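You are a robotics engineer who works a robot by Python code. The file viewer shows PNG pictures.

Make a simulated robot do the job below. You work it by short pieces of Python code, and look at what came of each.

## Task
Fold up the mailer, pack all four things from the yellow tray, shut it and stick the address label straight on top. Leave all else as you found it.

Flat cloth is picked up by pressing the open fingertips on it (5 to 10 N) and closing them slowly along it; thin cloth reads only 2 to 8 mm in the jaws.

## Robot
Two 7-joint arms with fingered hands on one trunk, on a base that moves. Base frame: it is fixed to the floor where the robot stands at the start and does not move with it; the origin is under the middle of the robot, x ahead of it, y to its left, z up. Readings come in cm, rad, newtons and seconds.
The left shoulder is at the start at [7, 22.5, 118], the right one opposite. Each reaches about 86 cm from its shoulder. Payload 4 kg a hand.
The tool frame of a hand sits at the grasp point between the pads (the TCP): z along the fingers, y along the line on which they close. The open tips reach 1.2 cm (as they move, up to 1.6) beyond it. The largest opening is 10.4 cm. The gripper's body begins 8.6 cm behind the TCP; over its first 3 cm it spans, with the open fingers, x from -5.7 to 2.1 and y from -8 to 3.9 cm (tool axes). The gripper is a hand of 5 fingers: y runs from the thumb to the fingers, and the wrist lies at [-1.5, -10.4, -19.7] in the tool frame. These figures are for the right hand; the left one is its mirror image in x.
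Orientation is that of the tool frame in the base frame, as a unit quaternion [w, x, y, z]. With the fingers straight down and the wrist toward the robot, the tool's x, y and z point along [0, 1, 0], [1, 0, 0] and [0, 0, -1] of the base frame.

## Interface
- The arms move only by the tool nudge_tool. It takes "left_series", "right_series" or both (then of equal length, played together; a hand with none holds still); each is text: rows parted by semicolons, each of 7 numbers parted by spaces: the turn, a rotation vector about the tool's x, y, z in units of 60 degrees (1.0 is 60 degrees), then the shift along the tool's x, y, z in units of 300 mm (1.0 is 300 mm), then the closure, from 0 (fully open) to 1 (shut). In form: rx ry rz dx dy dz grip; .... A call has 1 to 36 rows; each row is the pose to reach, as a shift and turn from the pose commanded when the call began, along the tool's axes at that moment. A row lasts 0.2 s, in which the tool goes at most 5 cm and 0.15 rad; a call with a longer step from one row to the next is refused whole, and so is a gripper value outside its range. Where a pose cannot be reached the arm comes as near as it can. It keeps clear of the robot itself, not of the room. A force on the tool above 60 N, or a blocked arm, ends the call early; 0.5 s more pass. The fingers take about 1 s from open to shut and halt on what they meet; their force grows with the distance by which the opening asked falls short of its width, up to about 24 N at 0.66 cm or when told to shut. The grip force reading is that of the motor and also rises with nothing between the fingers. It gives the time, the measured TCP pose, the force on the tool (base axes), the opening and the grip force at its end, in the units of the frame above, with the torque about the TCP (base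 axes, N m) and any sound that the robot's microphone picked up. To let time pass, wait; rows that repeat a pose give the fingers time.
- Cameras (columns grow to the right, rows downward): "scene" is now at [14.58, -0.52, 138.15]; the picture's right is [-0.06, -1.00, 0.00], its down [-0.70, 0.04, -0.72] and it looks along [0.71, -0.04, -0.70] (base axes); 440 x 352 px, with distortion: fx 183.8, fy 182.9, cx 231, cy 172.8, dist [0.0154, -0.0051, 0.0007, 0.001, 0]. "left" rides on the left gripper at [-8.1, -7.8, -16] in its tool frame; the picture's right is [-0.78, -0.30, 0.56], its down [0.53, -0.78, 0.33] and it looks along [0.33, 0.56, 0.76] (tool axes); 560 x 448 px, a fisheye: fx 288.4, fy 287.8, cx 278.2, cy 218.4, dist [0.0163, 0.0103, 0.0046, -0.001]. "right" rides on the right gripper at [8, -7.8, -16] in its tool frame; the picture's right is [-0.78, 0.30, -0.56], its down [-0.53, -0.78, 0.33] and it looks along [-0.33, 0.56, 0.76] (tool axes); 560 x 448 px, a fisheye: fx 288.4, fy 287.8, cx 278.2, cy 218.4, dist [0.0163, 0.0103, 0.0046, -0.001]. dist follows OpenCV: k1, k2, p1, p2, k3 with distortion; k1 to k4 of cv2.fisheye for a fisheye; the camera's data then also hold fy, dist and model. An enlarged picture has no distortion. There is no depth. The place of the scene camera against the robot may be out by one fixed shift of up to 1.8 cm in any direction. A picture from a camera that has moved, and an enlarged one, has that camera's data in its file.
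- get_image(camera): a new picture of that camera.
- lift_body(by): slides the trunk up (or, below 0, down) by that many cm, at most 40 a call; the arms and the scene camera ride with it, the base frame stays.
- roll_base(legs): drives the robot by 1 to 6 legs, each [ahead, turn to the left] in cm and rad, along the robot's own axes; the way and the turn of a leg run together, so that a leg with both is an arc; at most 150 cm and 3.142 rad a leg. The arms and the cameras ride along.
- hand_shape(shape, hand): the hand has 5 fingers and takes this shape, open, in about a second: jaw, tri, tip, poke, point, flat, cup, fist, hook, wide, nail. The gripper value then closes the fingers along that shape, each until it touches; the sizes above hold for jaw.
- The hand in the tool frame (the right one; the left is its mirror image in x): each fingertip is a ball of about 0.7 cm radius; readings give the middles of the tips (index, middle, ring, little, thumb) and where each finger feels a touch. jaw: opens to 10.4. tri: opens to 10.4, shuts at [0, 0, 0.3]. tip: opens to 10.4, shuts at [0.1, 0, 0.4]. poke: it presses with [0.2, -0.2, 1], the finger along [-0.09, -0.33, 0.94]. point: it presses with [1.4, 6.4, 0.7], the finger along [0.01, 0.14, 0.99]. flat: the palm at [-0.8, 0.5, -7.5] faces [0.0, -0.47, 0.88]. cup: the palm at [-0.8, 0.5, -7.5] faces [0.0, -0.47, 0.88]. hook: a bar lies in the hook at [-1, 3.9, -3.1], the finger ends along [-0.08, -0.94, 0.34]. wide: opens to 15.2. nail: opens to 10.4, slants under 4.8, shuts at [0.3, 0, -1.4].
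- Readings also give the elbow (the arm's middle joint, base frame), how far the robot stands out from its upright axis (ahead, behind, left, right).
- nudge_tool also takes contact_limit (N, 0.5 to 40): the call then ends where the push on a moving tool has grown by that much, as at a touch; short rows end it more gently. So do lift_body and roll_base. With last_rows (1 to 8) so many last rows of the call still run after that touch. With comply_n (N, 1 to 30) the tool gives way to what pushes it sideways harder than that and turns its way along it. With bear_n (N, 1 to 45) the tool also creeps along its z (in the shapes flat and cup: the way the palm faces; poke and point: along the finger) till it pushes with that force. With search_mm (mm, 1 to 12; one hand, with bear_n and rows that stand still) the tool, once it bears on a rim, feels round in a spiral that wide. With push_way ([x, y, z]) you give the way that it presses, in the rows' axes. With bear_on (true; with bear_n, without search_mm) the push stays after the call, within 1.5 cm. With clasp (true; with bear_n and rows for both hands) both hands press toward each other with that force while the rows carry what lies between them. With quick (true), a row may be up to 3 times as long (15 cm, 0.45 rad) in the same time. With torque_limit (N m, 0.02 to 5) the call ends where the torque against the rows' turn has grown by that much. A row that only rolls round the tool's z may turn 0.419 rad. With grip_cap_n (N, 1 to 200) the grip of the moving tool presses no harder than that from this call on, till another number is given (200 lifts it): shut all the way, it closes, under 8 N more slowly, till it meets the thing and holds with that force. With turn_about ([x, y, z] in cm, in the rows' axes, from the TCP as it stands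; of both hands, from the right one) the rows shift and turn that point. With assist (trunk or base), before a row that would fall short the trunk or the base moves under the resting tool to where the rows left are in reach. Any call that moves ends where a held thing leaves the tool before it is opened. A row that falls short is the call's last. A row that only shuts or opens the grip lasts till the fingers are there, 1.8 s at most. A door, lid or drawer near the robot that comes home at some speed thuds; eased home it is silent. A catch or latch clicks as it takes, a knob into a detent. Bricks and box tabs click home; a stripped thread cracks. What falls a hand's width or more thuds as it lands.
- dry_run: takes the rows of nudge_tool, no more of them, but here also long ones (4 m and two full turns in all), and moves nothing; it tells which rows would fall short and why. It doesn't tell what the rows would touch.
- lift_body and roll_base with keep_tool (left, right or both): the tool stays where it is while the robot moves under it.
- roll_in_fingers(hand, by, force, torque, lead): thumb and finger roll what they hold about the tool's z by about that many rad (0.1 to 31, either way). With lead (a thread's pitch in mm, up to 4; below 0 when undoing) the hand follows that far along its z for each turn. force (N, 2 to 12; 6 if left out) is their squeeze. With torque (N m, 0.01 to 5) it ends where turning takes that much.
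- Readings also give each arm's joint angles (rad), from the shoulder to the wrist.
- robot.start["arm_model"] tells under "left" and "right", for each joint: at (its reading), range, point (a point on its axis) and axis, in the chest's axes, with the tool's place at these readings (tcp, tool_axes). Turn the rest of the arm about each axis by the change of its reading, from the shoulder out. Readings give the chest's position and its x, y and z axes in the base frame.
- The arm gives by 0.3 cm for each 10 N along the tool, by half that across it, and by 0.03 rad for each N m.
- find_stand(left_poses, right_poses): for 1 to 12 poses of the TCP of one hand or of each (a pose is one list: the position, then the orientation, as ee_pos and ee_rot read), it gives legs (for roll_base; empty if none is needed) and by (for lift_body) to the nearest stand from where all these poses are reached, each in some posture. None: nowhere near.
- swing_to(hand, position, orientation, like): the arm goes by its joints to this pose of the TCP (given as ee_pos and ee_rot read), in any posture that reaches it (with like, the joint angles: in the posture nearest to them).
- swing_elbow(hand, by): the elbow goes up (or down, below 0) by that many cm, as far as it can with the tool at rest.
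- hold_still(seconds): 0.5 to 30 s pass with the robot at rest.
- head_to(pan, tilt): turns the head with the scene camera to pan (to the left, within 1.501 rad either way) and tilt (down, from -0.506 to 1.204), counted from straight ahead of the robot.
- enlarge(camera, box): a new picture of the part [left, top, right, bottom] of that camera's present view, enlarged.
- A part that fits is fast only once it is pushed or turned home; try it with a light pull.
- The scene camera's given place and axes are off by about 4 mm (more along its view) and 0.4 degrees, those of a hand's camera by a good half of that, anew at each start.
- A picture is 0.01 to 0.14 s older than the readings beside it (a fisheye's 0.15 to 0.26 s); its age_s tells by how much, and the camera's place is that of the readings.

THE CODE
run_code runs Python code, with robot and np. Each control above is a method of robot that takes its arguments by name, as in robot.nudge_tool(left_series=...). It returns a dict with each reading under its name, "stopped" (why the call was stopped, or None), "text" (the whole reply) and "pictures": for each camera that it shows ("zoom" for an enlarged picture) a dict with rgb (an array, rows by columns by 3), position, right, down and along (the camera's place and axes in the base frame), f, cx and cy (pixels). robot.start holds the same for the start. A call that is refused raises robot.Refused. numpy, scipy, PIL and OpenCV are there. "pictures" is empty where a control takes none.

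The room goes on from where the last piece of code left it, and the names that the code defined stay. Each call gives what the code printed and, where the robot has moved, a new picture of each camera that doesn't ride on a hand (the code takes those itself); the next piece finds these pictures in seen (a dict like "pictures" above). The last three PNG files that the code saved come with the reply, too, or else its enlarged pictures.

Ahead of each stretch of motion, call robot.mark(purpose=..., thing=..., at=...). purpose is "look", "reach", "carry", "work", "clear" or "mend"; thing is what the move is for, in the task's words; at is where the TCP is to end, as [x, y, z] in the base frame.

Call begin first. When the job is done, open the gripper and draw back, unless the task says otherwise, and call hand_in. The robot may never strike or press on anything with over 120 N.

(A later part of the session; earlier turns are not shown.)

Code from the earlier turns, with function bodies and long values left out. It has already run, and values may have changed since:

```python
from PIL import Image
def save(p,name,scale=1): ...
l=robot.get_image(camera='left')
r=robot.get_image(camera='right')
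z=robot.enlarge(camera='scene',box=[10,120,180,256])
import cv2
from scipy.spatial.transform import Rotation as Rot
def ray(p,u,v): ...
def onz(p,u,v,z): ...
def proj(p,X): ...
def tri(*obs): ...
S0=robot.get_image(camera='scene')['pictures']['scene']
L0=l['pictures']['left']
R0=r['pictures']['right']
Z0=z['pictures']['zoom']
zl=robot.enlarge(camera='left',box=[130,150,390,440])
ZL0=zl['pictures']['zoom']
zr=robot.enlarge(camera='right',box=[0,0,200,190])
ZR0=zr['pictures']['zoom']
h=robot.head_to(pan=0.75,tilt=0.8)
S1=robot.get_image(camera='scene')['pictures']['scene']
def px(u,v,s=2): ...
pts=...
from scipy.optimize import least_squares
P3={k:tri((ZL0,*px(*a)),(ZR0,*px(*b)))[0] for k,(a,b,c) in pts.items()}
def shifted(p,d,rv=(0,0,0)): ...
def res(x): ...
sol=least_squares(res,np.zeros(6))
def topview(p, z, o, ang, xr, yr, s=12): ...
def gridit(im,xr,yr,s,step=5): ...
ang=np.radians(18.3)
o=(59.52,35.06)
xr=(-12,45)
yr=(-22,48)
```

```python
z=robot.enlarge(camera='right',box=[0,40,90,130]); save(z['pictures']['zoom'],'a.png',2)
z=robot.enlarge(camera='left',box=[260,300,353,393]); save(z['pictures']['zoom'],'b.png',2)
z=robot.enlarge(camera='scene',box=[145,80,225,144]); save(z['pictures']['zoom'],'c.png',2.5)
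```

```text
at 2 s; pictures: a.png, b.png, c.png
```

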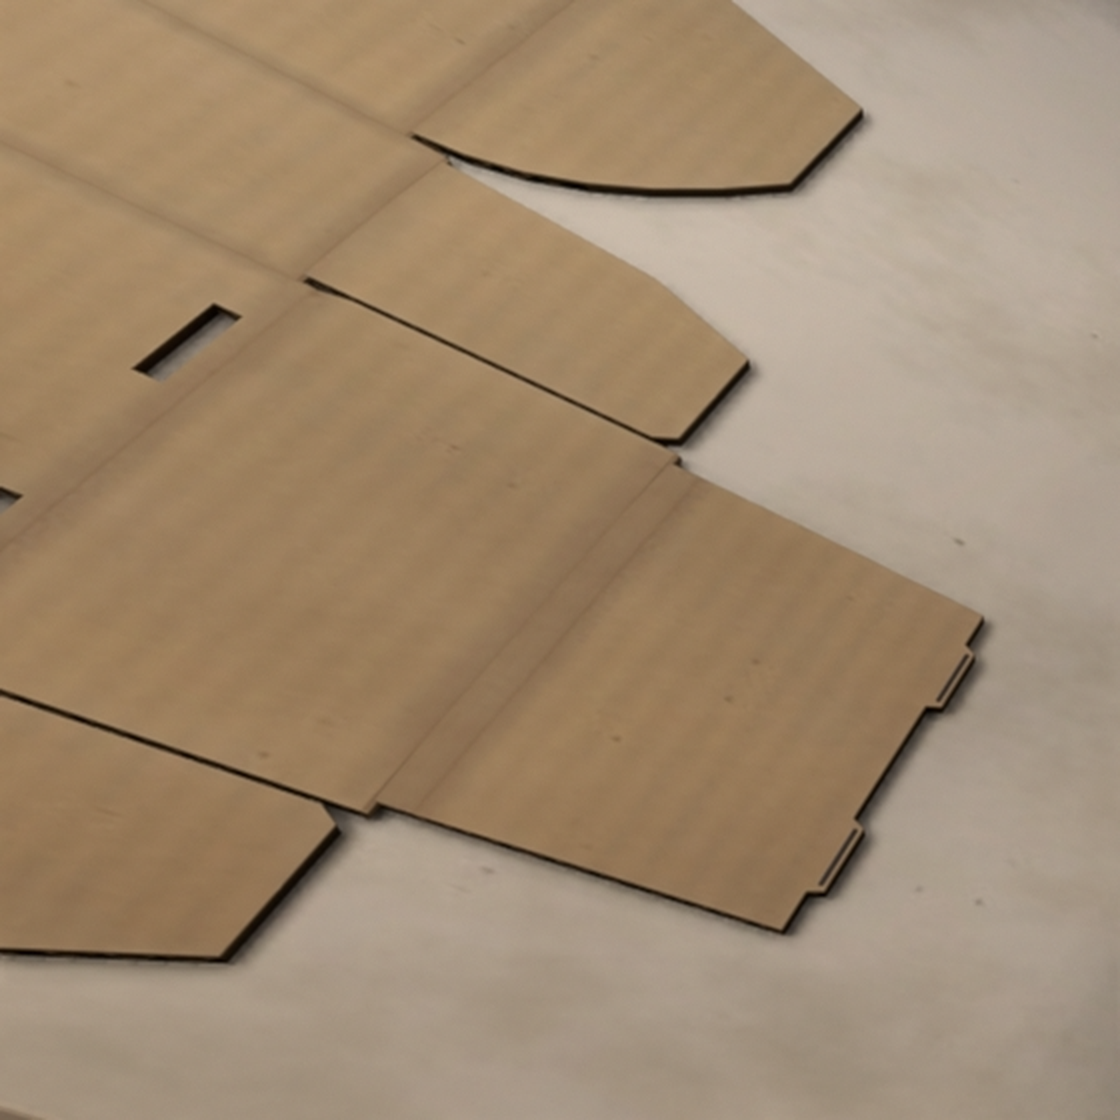

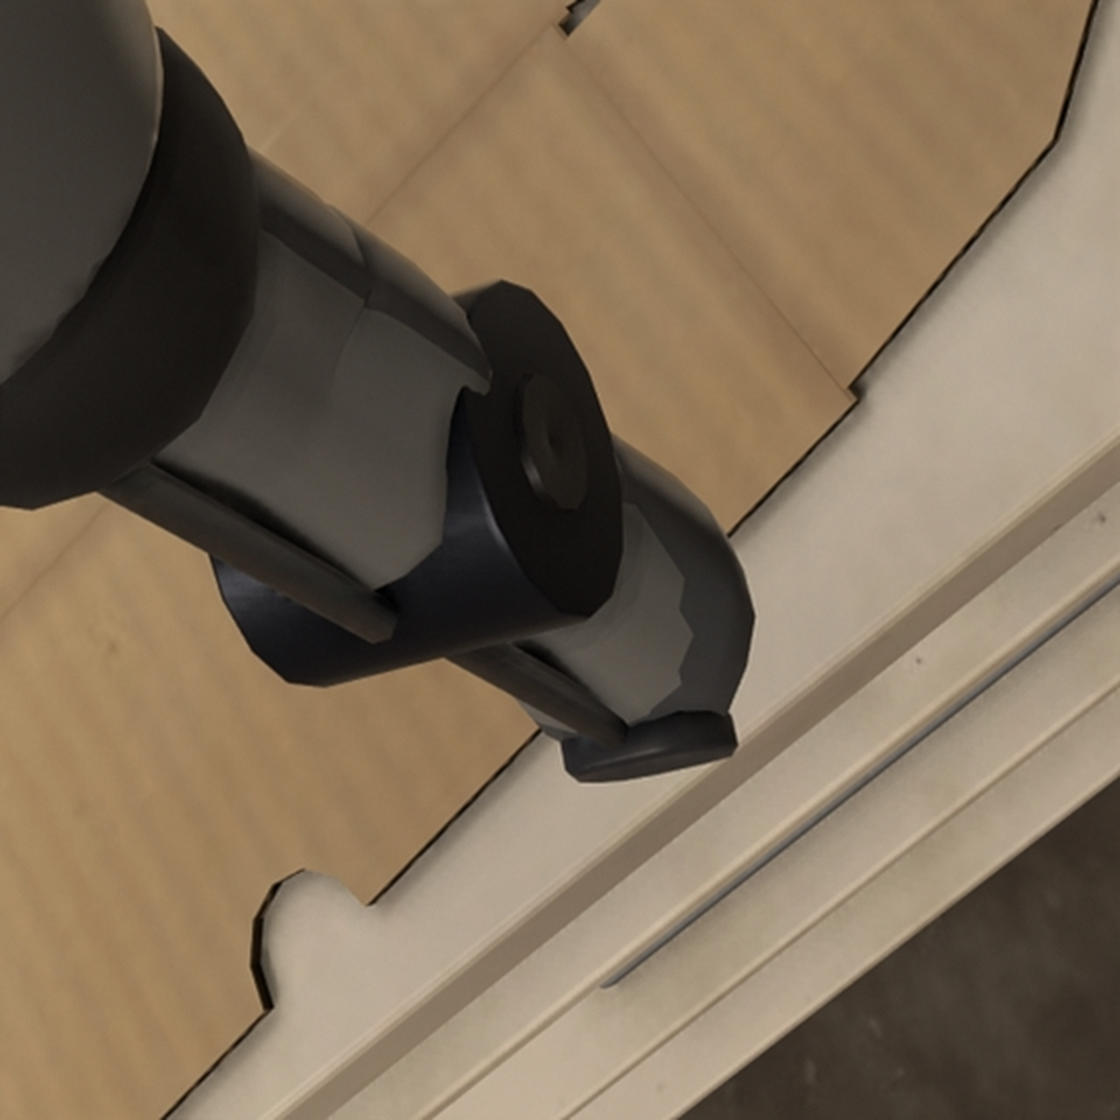

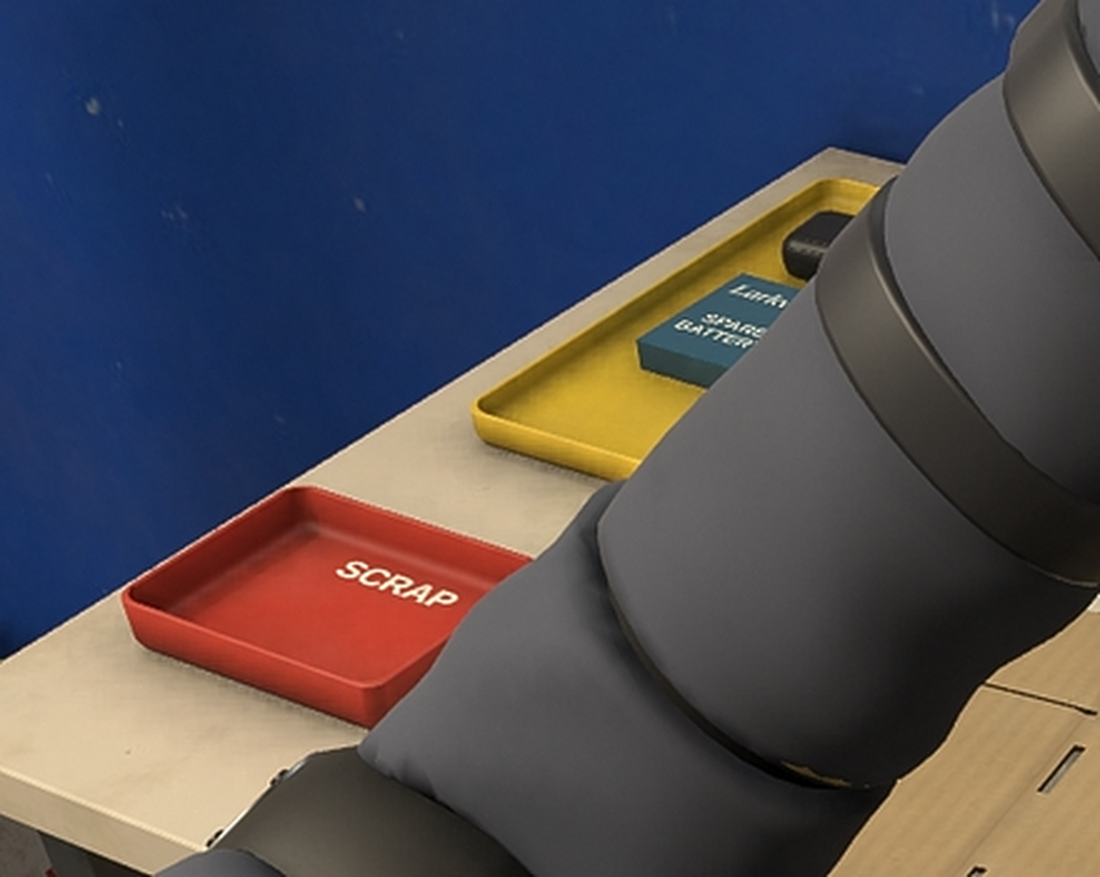

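```python
S0c=shifted(S0,sol.x[:3],sol.x[3:])
ex=np.array([np.cos(ang),np.sin(ang),0]);ey=np.array([-np.sin(ang),np.cos(ang),0])
def tob(P): d=np.array(P)-[o[0],o[1],84.3]; return np.array([d@ex,d@ey,d[2]])
for n,uv,zz in [('edge l',(14,232),84.1),('edge r',(320,167),84.1),('back r',(284,106),84.1),('back l',(50,137),84.1),('leg foot',(222,265),0),('leg r foot',(281,238),0)]:
    P=onz(S0c,*uv,zz); print(n,P,tob(P))
X,e=tri((S0c,220,260),(R0,165/1.5,413/1.5)); print('low shelf',X,e,tob(X))
X,e=tri((S0c,186,77),(R0,338/1.5,-10/1.5)); print('sign tl',X,e,tob(X))
X,e=tri((S0c,198,143),(R0,256/1.5,146/1.5),(L0,565/1.5,148/1.5)); print('sign bl',X,e,tob(X))
for n,a,b in [('disp BL',(188,124),(552,187)),('disp BR',(283,167),(631,108)),('label FL',(142,231),(687,251)),('label FR',(217,263),(742,188)),('label BL',(193,146),(585,182)),('label BR',(258,172),(637,129))]:
    X,e=tri((R0,*px(*a,1.5)),(L0,*px(*b,1.5))); print(n,X,e,tob(X))
AM=robot.start['arm_model']
def fk(side,q,full=False):
    m=AM[side]; R=np.eye(3); t=np.zeros(3); ps=[];ax=[]
    for i in range(7):
        a=np.array(m['axis'][i]);a=a/np.linalg.norm(a); p=np.array(m['point'][i])
        ps.append(R@p+t); ax.append(R@a)
        Ri=Rot.from_rotvec(a*(q[i]-m['at'][i])).as_matrix()
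        t=R@(p-Ri@p)+t; R=R@Ri
    T=R@np.array(m['tcp'])+t; A=R@np.array(m['tool_axes']).T
    return (T,A,ps,ax) if full else (T,A)
print(fk('left',AM['left']['at']))
```

```text
edge l [44.45 63.95 84.1 ] [-5.23 32.16 -0.2 ]
edge r [ 68.34 -43.07  84.1 ] [-16.16 -76.95  -0.2 ]
back r [128.36 -43.49  84.1 ] [ 40.69 -96.19  -0.2 ]
back l [98.5  86.45 84.1 ] [53.14 36.56 -0.2 ]
leg foot [59.88  1.81  0.  ] [-10.1  -31.68 -84.3 ]
leg r foot [ 77.26 -44.79   0.  ] [ -8.23 -81.38 -84.3 ]
low shelf [64.42  3.22 -2.92] [0.03, 0.03] [ -5.34 -31.76 -87.22]
sign tl [ 64.71   4.93 119.76] [3.15, 3.15] [ -4.53 -30.24  35.46]
sign bl [82.71  8.91 87.49] [1.07, 1.15, 0.39] [ 13.81 -32.11   3.19]
disp BL [75.   13.94 91.75] [0.08, 0.08] [  8.07 -24.91   7.45]
disp BR [77.02  2.68 92.38] [0.09, 0.09] [  6.45 -36.24   8.08]
label FL [61.6   8.76 92.46] [0.11, 0.11] [ -6.29 -25.62   8.16]
label FR [63.17  1.59 92.54] [0.14, 0.14] [ -7.05 -32.92   8.24]
label BL [72.68 11.38 92.26] [0.19, 0.19] [  5.06 -26.61   7.96]
label BR [74.11  4.21 92.74] [0.07, 0.07] [  4.17 -33.87   8.44]
(array([ 55.49,  26.14, -10.78]), array([[-0.,  1., -0.],
       [ 1.,  0., -0.],
       [-0., -0., -1.]]))
at 2 s; pictures: none, as the robot has not moved
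```

```python
print(proj(R0,[55.66-5.85,26.24,107.0]),proj(R0,[55.66+5.8,26.24-0.6,107.0]))
z=robot.enlarge(camera='right',box=[20,10,80,70]); save(z['pictures']['zoom'],'a.png',1.5)
z=robot.enlarge(camera='right',box=[265,165,345,245]); save(z['pictures']['zoom'],'b.png',2)
z=robot.enlarge(camera='left',box=[200,160,290,250]); save(z['pictures']['zoom'],'c.png',2)
```

```text
[[-109.55   58.34]] [[-5.41 -1.81]]
at 2 s; pictures: a.png, b.png, c.png
```

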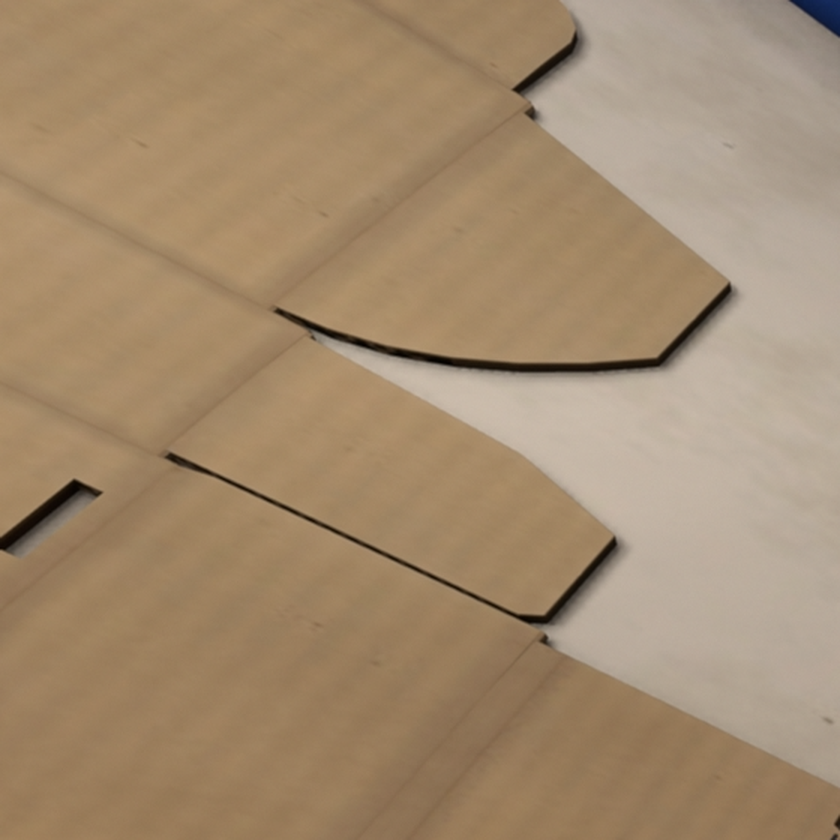

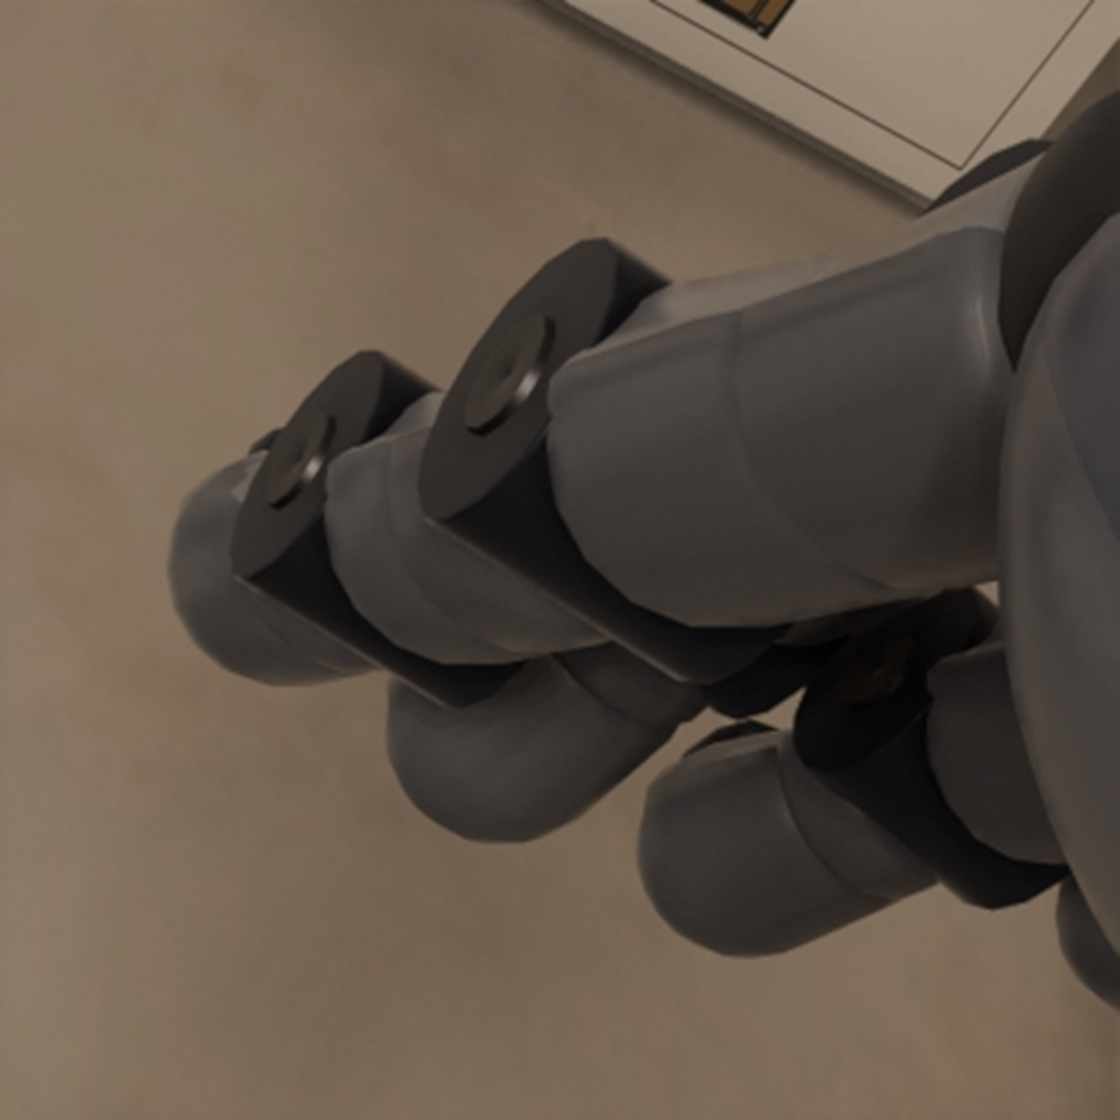

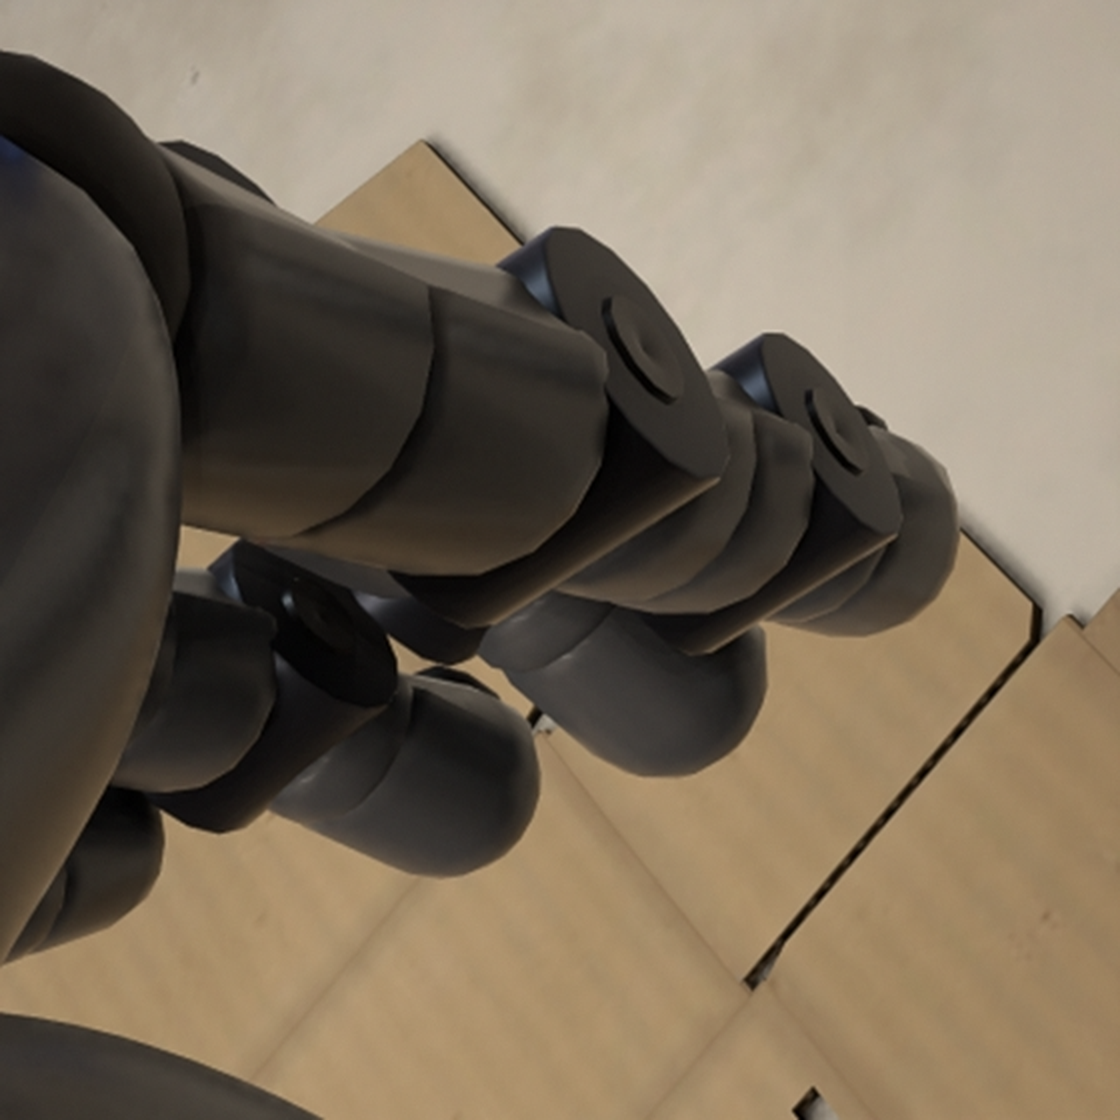

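```python
st=np.array([o[0],o[1],0])-40.5*ex+11.7*ey
d=st[:2]-[0.17,0.13]; th=np.arctan2(d[1],d[0]); print(st,th,np.linalg.norm(d))
robot.mark(purpose='reach',thing='mailer',at=[62.0,75.0,117.0])
r1=robot.roll_base(legs=[[0,float(th-0.002)],[float(np.linalg.norm(d)),0],[0,float(0.31-th)]])
print(r1['stopped'],r1['robot x, y, heading'])
r1=robot.lift_body(by=8)
r1=robot.head_to(pan=0,tilt=0.92)
print(r1['text'])
S2=robot.get_image(camera='scene')['pictures']['scene']; save(S2,'a.png',2.5)
L2=robot.get_image(camera='left')['pictures']['left']; save(L2,'b.png',2)
R2=robot.get_image(camera='right')['pictures']['right']; save(R2,'c.png',2)
```

```text
[17.39 33.45  0.  ] 1.0937053900626224 37.510175672066715
None [19.1, 32.75, 0.282]
clock: 12.0
left_ee_pos: [64.93, 73.4, 115.09]
left_ee_rot: [0.0, 0.603, 0.798, 0.0]
left_contact_force: [-0.4, -0.6, 0.3]
left_wrist_torque: [0.01, 0.01, 0.01]
left_grip_width: 10.36
left_gripper_force: 0.1
left_shape: jaw
left_fingertips: [[-0.62, 5.77, 0.27], [1.1, 5.95, 0.4], [2.84, 6.05, 0.01], [4.32, 5.66, -1.85], [0.03, -5.85, 0.22]]
left_joint angles: [0.974, 0.702, -0.429, 1.944, 0.808, -1.874, 0.592]
left_elbow: [34.99, 82.51, 113.09]
right_ee_pos: [72.32, 36.46, 118.7]
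right_ee_rot: [0.0, 0.602, 0.799, 0.0]
right_contact_force: [-0.3, -0.2, -0.1]
right_wrist_torque: [0.01, -0.04, -0.01]
right_grip_width: 10.37
right_gripper_force: 0.0
right_shape: jaw
right_fingertips: [[0.65, 5.76, 0.28], [-1.08, 5.9, 0.38], [-2.84, 5.84, -0.03], [-4.2, 5.63, -1.88], [0.03, -5.87, 0.21]]
right_joint angles: [1.527, 0.623, -1.11, 1.986, -2.07, 1.792, -1.965]
right_elbow: [63.45, 3.99, 125.78]
trunk travel left (down, up): [-75.5, 18.5]
robot x, y, heading: [19.1, 32.75, 0.282]
stands out: [63.1, 27.0, 51.2, 47.7]
chest position: [18.92, 32.96, 126.05]
chest axes: [[0.9614, 0.2752, -0.0001], [-0.2752, 0.9614, 0.0], [0.0001, 0.0001, 1.0]]
head pan, tilt: [0.0, 0.918]
at 12 s; pictures: scene, a.png, b.png, c.png
```

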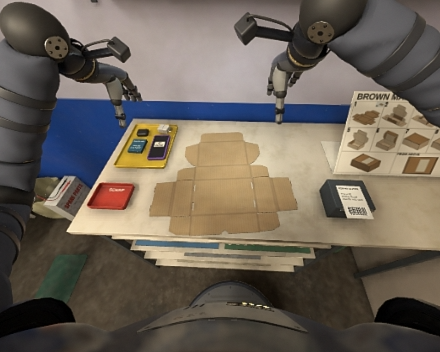

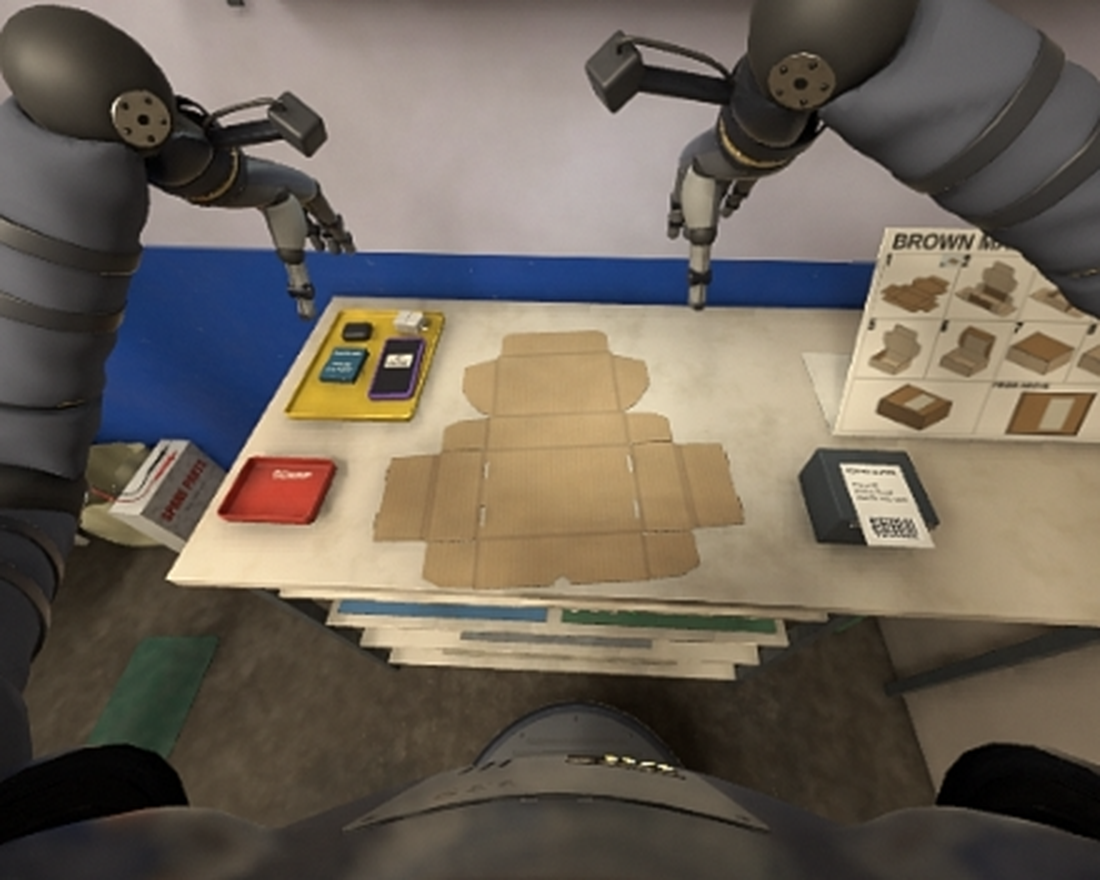

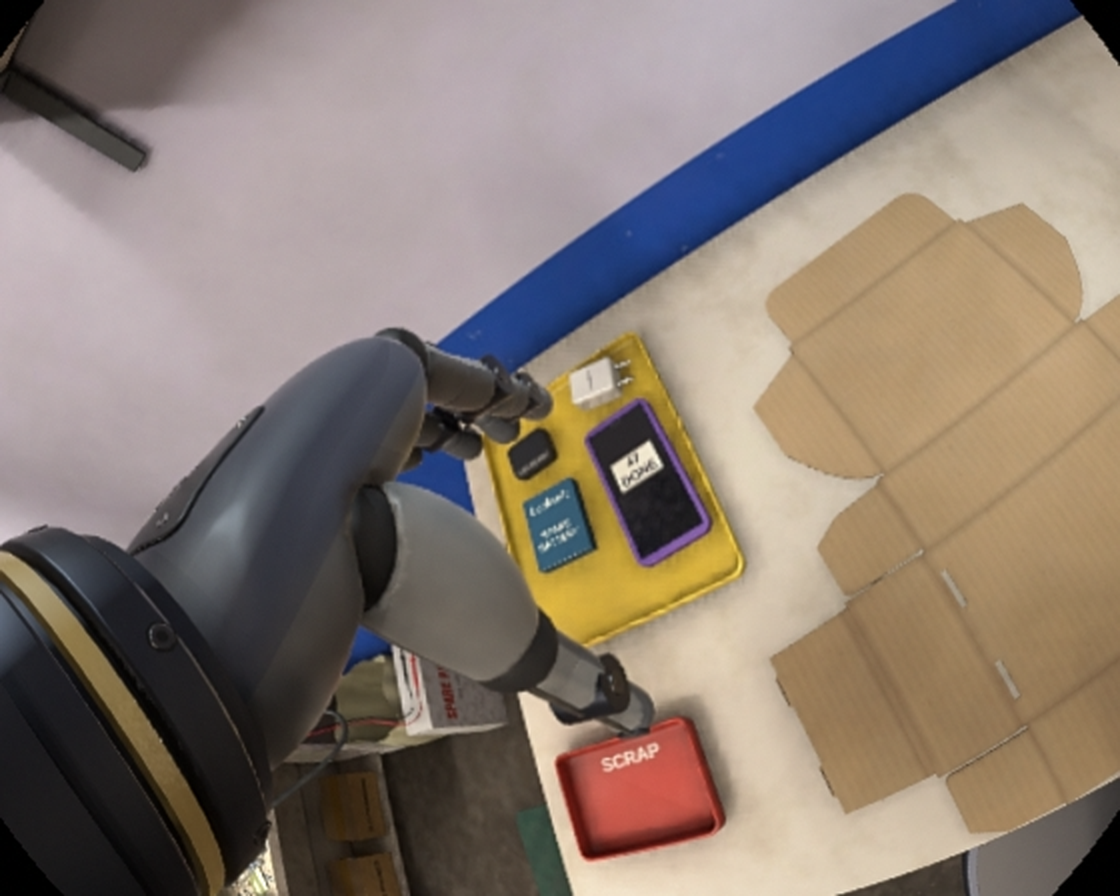

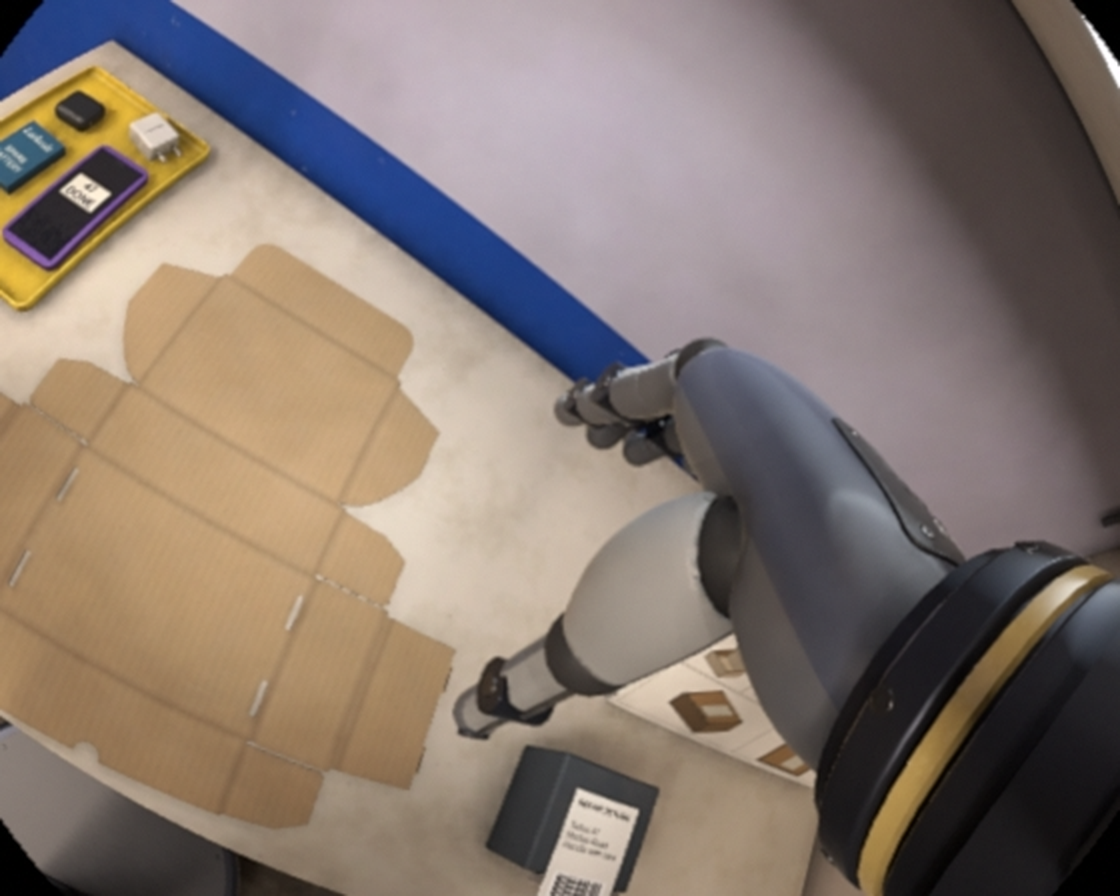

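```python
def zoom(cam,box): return robot.enlarge(camera=cam,box=[int(round(b)) for b in box])['pictures']['zoom']
def B(X,Y,Z=0): return np.array([o[0],o[1],84.3+Z])+X*ex+Y*ey
def zoom_at(cam,P,half,base=None):
    base=base or robot.get_image(camera=cam)['pictures'][cam]
    u,v=proj(base,P)[0]; H,W=base['rgb'].shape[:2]
    hv=half*(0.8 if cam=='scene' else 1)
    u=min(max(u,half),W-half); v=min(max(v,hv),H-hv)
    return zoom(cam,[u-half,v-hv,u+half,v+hv])
feat={'floorFR':(0.2,-0.1),'floorBR':(15.3,0),'floorFL':(0,23.4),'floorBL':(15.3,23.3),'inRF':(0.9,-14.5),'inRB':(14.7,-14.5),'inLF':(0.7,38.2),'inLB':(14.7,38.2),'dustR':(34,-4.8),'dustL':(34,28.3),'lidBR':(22.2,1.0),'lidBL':(22.2,22.4)}
tiles={}
for cam,base,half in [('scene',S2,37),('left',L2,47),('right',R2,47)]:
    for k,(X,Y) in feat.items():
        u,v=proj(base,B(X,Y))[0]; H,W=base['rgb'].shape[:2]
        if 5<u<W-5 and 5<v<H-5: tiles[cam,k]=zoom_at(cam,B(X,Y),half,base)
for cam,n in zip(['scene','left','right'],'abc'):
    ims=[]
    for k,(X,Y) in feat.items():
        if (cam,k) in tiles:
            p=tiles[cam,k]
            im=topview(p,84.3,o,ang,(X-3.5,X+3.5),(Y-3.5,Y+3.5),40)[:280,:280].copy()
            for t in range(20,280,40):
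                cv2.line(im,(t,0),(t,6),(255,0,0),1);cv2.line(im,(0,t),(6,t),(255,0,0),1)
            cv2.drawMarker(im,(140,140),(0,255,255),cv2.MARKER_CROSS,10)
            cv2.putText(im,k,(10,275),0,0.5,(255,0,0),1)
        else: im=np.zeros((280,280,3),np.uint8)
        ims.append(im)
    Image.fromarray(np.vstack([np.hstack(ims[i:i+4]) for i in (0,4,8)])).save(n+'.png')
```

```text
at 12 s; pictures: a.png, b.png, c.png
```

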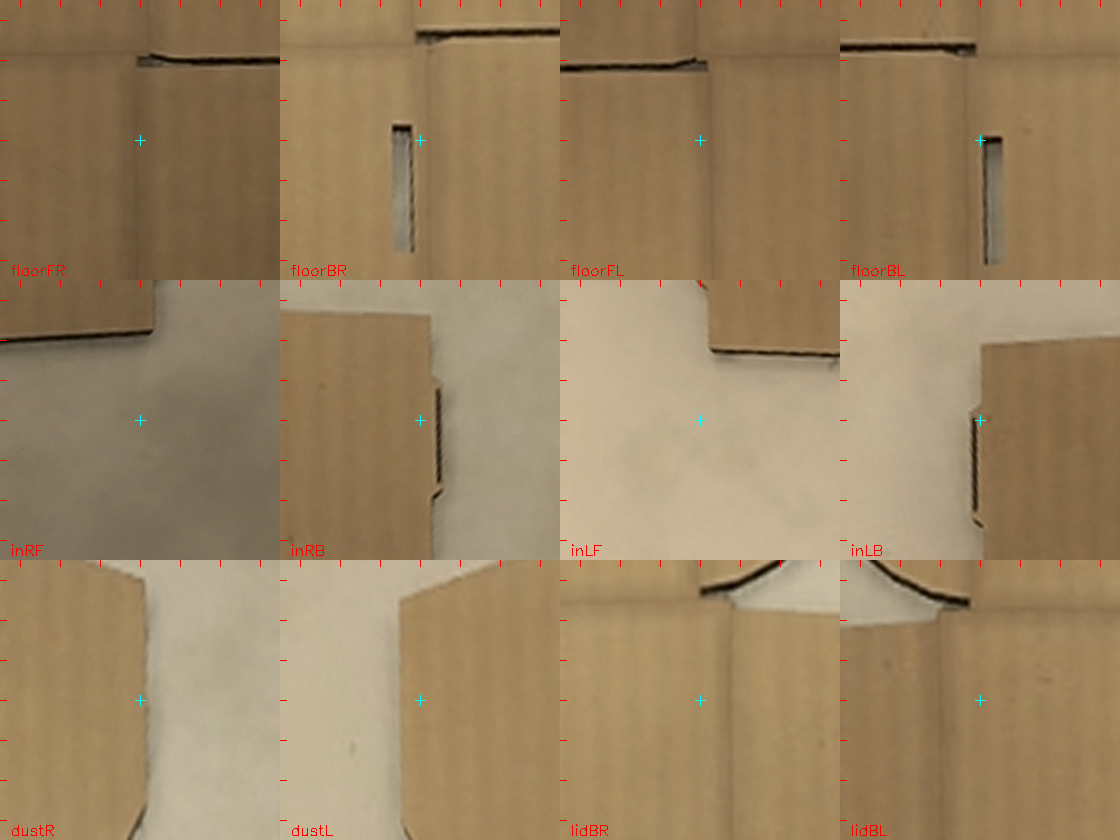

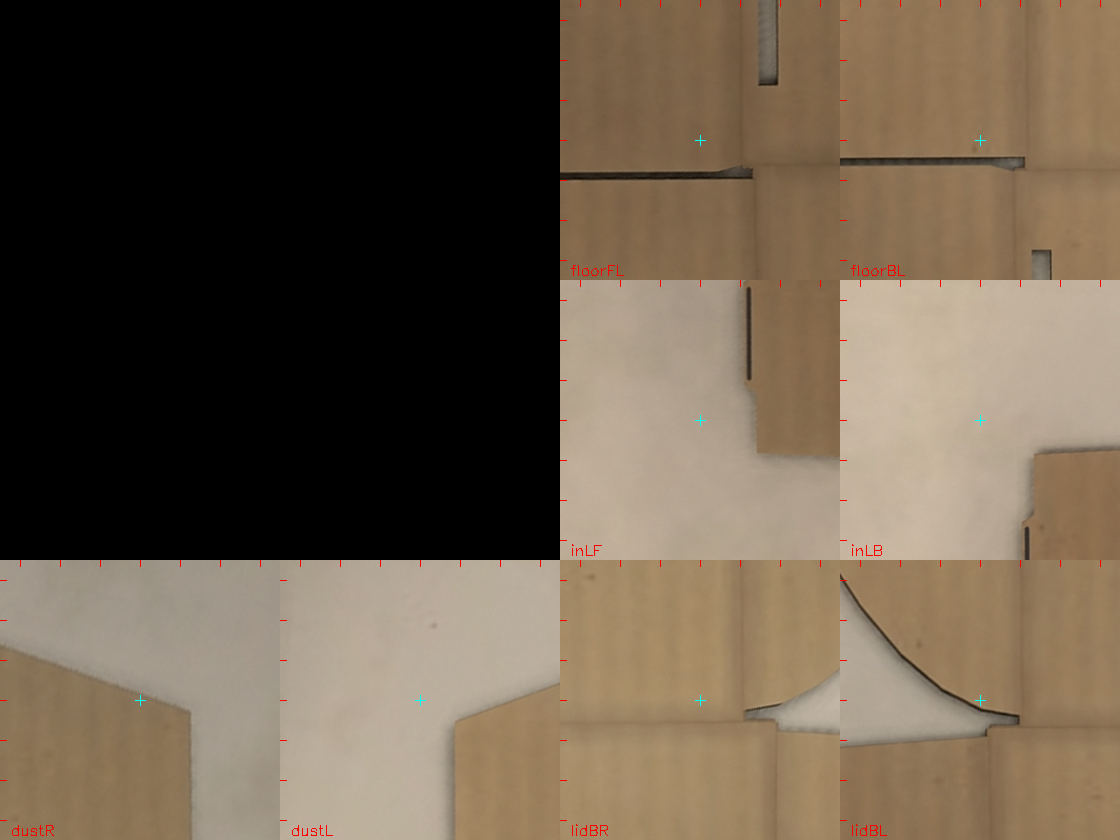

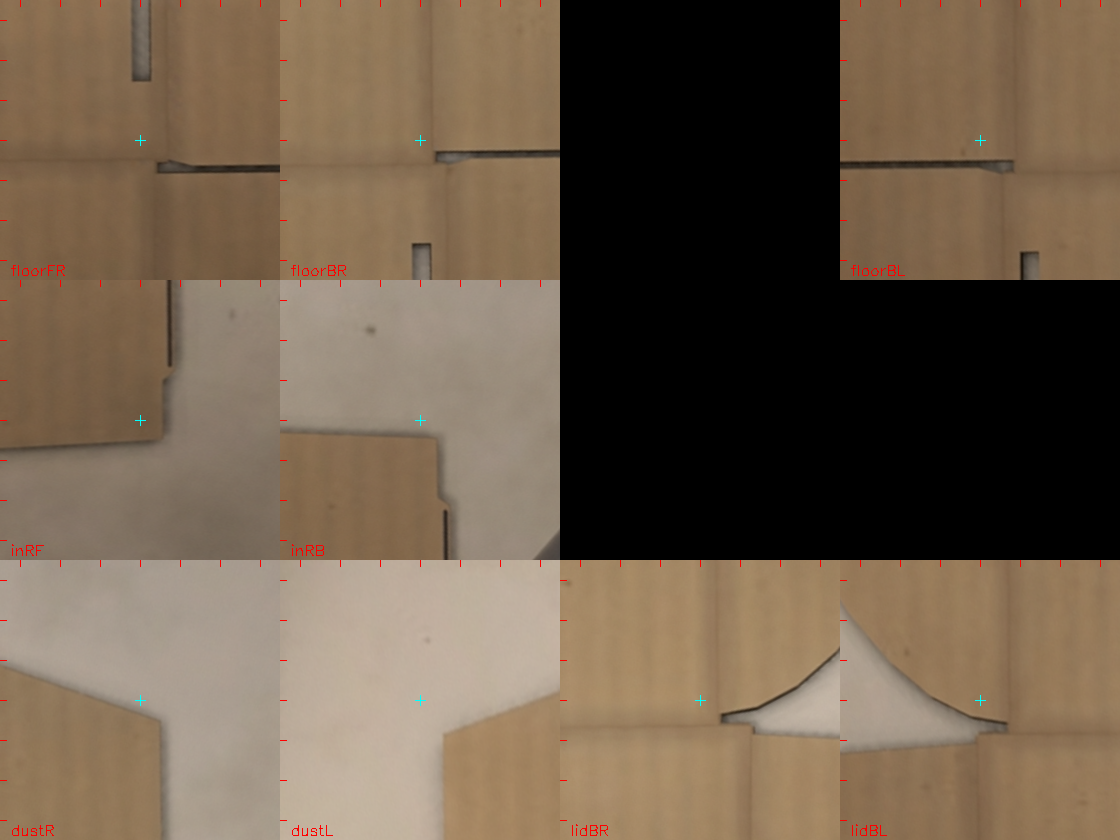

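```python
pick={'floorFR':{'scene':(138,55),'right':(157,161)},'floorBR':{'scene':(136,30),'right':(155,152)},'floorFL':{'scene':(148,57),'left':(192,166)},
'floorBL':{'scene':(136,44),'left':(185,157),'right':(174,160)},'inRF':{'scene':(153,50),'right':(163,159)},'inRB':{'scene':(150,36),'right':(156,158)},
'inLF':{'scene':(149,69),'left':(197,172)},'inLB':{'scene':(141,65),'left':(195,174)},'dustR':{'scene':(145,19),'left':(190,152),'right':(160,160)},
'dustL':{'scene':(119,38),'left':(175,161),'right':(164,175)},'lidBR':{'scene':(140,30),'left':(185,150),'right':(161,154)},'lidBL':{'scene':(130,39),'left':(179,156),'right':(168,163)}}
obs=[]
for k,dct in pick.items():
    for cam,(c,r_) in dct.items():
        X,Y=feat[k]; P=B(X+3.5-r_/40,Y+3.5-c/40); p=tiles[cam,k]
        obs.append((k,cam,p,proj(p,P)[0],0))
old={'inRB':'innerR back','inRF':'innerR front','floorFR':'floor FR','floorBR':'floor BR','dustR':'dustR tip'}
for k,kk in old.items():
    a,b,c=pts[kk]
    obs+= [(k,'left',ZL0,np.array(px(*a)),1),(k,'right',ZR0,np.array(px(*b)),1),(k,'scene',Z0,np.array(px(*c,2.5)),1)]
obs+=[('floorFL','left',ZL0,np.array(px(453,791)),1),('inLF','left',ZL0,np.array(px(291,948)),1),('floorFL','scene',Z0,np.array(px(279,579,2.5)),1),('floorBL','scene',Z0,np.array(px(349,383,2.5)),1),('dustL','scene',Z0,np.array(px(322,228,2.5)),1)]
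def corr(p,c,head=None):
    # c: 3 shift (cam axes), 3 rot (cam axes), and for scene 3 shift in robot axes
    A=np.stack([p['right'],p['down'],p['along']],1)
    d=A@c[:3]
    if len(c)>6: d=d+Rot.from_euler('z',head).apply(c[6:9])
    return shifted(p,d,A@c[3:6])
keys=list(pick)
def unpack(x): return {'left':x[:6],'right':x[6:12],'scene':x[12:21]},x[21],x[22:25],x[25:].reshape(-1,2)
ZFIX=None
def res(x):
    C,zz,se,P=unpack(x); out=[]
    for k,cam,p,uv,e in obs:
        Q=np.r_[P[keys.index(k)],zz]
        if e: Q=Rot.from_euler('z',se[2]).apply(Q-[63,48,0])+[63+se[0],48+se[1],0]
        q=corr(p,C[cam],0 if e else 0.279)
        out+=list((proj(q,Q)[0]-uv)/(1.0 if not e else 1.2))
    for cam in('left','right'): out+=list(C[cam][:3]/0.2)+list(C[cam][3:]/0.004)
    c=C['scene']; out+=list(c[:3]/[.3,.3,.5])+list(c[3:6]/0.006)+list(c[6:]/1.0)
    out+=list(se/[1,1,0.01])
    if ZFIX: out.append((zz-ZFIX)/0.05)
    return np.array(out)
x0=np.r_[np.zeros(21),84.3,0,0,0,np.array([B(*feat[k])[:2] for k in keys]).ravel()]
sol2=least_squares(res,x0); CAL,zz,se,P=unpack(sol2.x)
print(np.sqrt(np.mean(sol2.fun**2)),zz,se*[1,1,57]); 
for k,c in CAL.items(): print(k,c[:3],c[3:6]*57.3,c[6:])
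for k,p in zip(keys,P): print(k,tob(np.r_[p,zz]))
cov=np.linalg.inv(sol2.jac.T@sol2.jac); print('sd z',cov[21,21]**.5)
```

```text
0.5011476973586125 85.38436640928204 [-0.18 -0.16 -0.01]
left [0.12 0.04 0.2 ] [-0.07 -0.15 -0.12] []
right [ 0.12 -0.11 -0.2 ] [ 0.19 -0.04  0.12] []
scene [-0.01  0.16  0.32] [-0.27  0.12  0.15] [-1.17 -0.49 -0.51]
floorFR [-0.08 -0.27  1.08]
floorBR [15.01 -0.11  1.08]
floorFL [-0.27 22.27  1.08]
floorBL [14.81 22.37  1.08]
inRF [  0.69 -14.53   1.08]
inRB [ 14.27 -14.4    1.08]
inLF [ 0.22 36.51  1.08]
inLB [13.78 36.61  1.08]
dustR [33.21 -4.98  1.08]
dustL [32.89 27.54  1.08]
lidBR [21.75  0.73  1.08]
lidBL [21.55 21.65  1.08]
sd z 0.44702660083776335
at 12 s; pictures: none, as the robot has not moved
```

```python
Pb={k:np.r_[p,zz] for k,p in zip(keys,P)}
class Frame:
    def __init__(s,c,a): s.c=np.array(c,float); s.a=a; s.R=Rot.from_euler('z',a).as_matrix()
    def w(s,X,Y=None,Z=0): 
        v=np.array(X,float) if Y is None else np.array([X,Y,Z],float)
        return s.c+v@s.R.T
    def b(s,P): return (np.array(P,float)-s.c)@s.R
F=Frame(np.mean([Pb[k] for k in('floorFR','floorBR','floorFL','floorBL')],0),np.radians(18.85))
print(F.c)
HEAD=0.279
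def pic(cam): return corr(robot.get_image(camera=cam)['pictures'][cam],CAL[cam],HEAD)
def zpic(cam,P,half):
    return corr(zoom_at(cam,P,half),CAL[cam],HEAD)
robot.mark(purpose='reach',thing='mailer front wall',at=[float(v) for v in F.w(-14,9,3)])
robot.hand_shape(shape='point',hand='right'); r1=robot.hand_shape(shape='point',hand='left')
print(r1['left_fingertips'],r1['right_fingertips'])
ST=r1
def pose(side,st=None):
    st=st or ST; q=st[side+'_ee_rot']
    return np.array(st[side+'_ee_pos'],float),Rot.from_quat([q[1],q[2],q[3],q[0]]).as_matrix()
pl,Rl=pose('left'); pr,Rr=pose('right')
save(zpic('scene',pl+[0,0,4],45),'a.png',2.5); save(zpic('scene',pr+[0,0,4],37),'b.png',2.5); save(pic('right'),'c.png',2)
```

```text
[63.04 47.88 85.38]
[[-1.41, 6.33, -0.07], [0.95, -0.65, -5.49], [2.53, -0.99, -5.81], [3.81, -1.11, -5.98], [-1.8, 3.26, -2.75]] [[1.46, 6.28, -0.02], [-1.01, -0.64, -5.67], [-2.51, -0.97, -6.29], [-3.68, -1.04, -6.66], [1.74, 3.14, -2.68]]
at 15 s; pictures: scene, a.png, b.png, c.png
```

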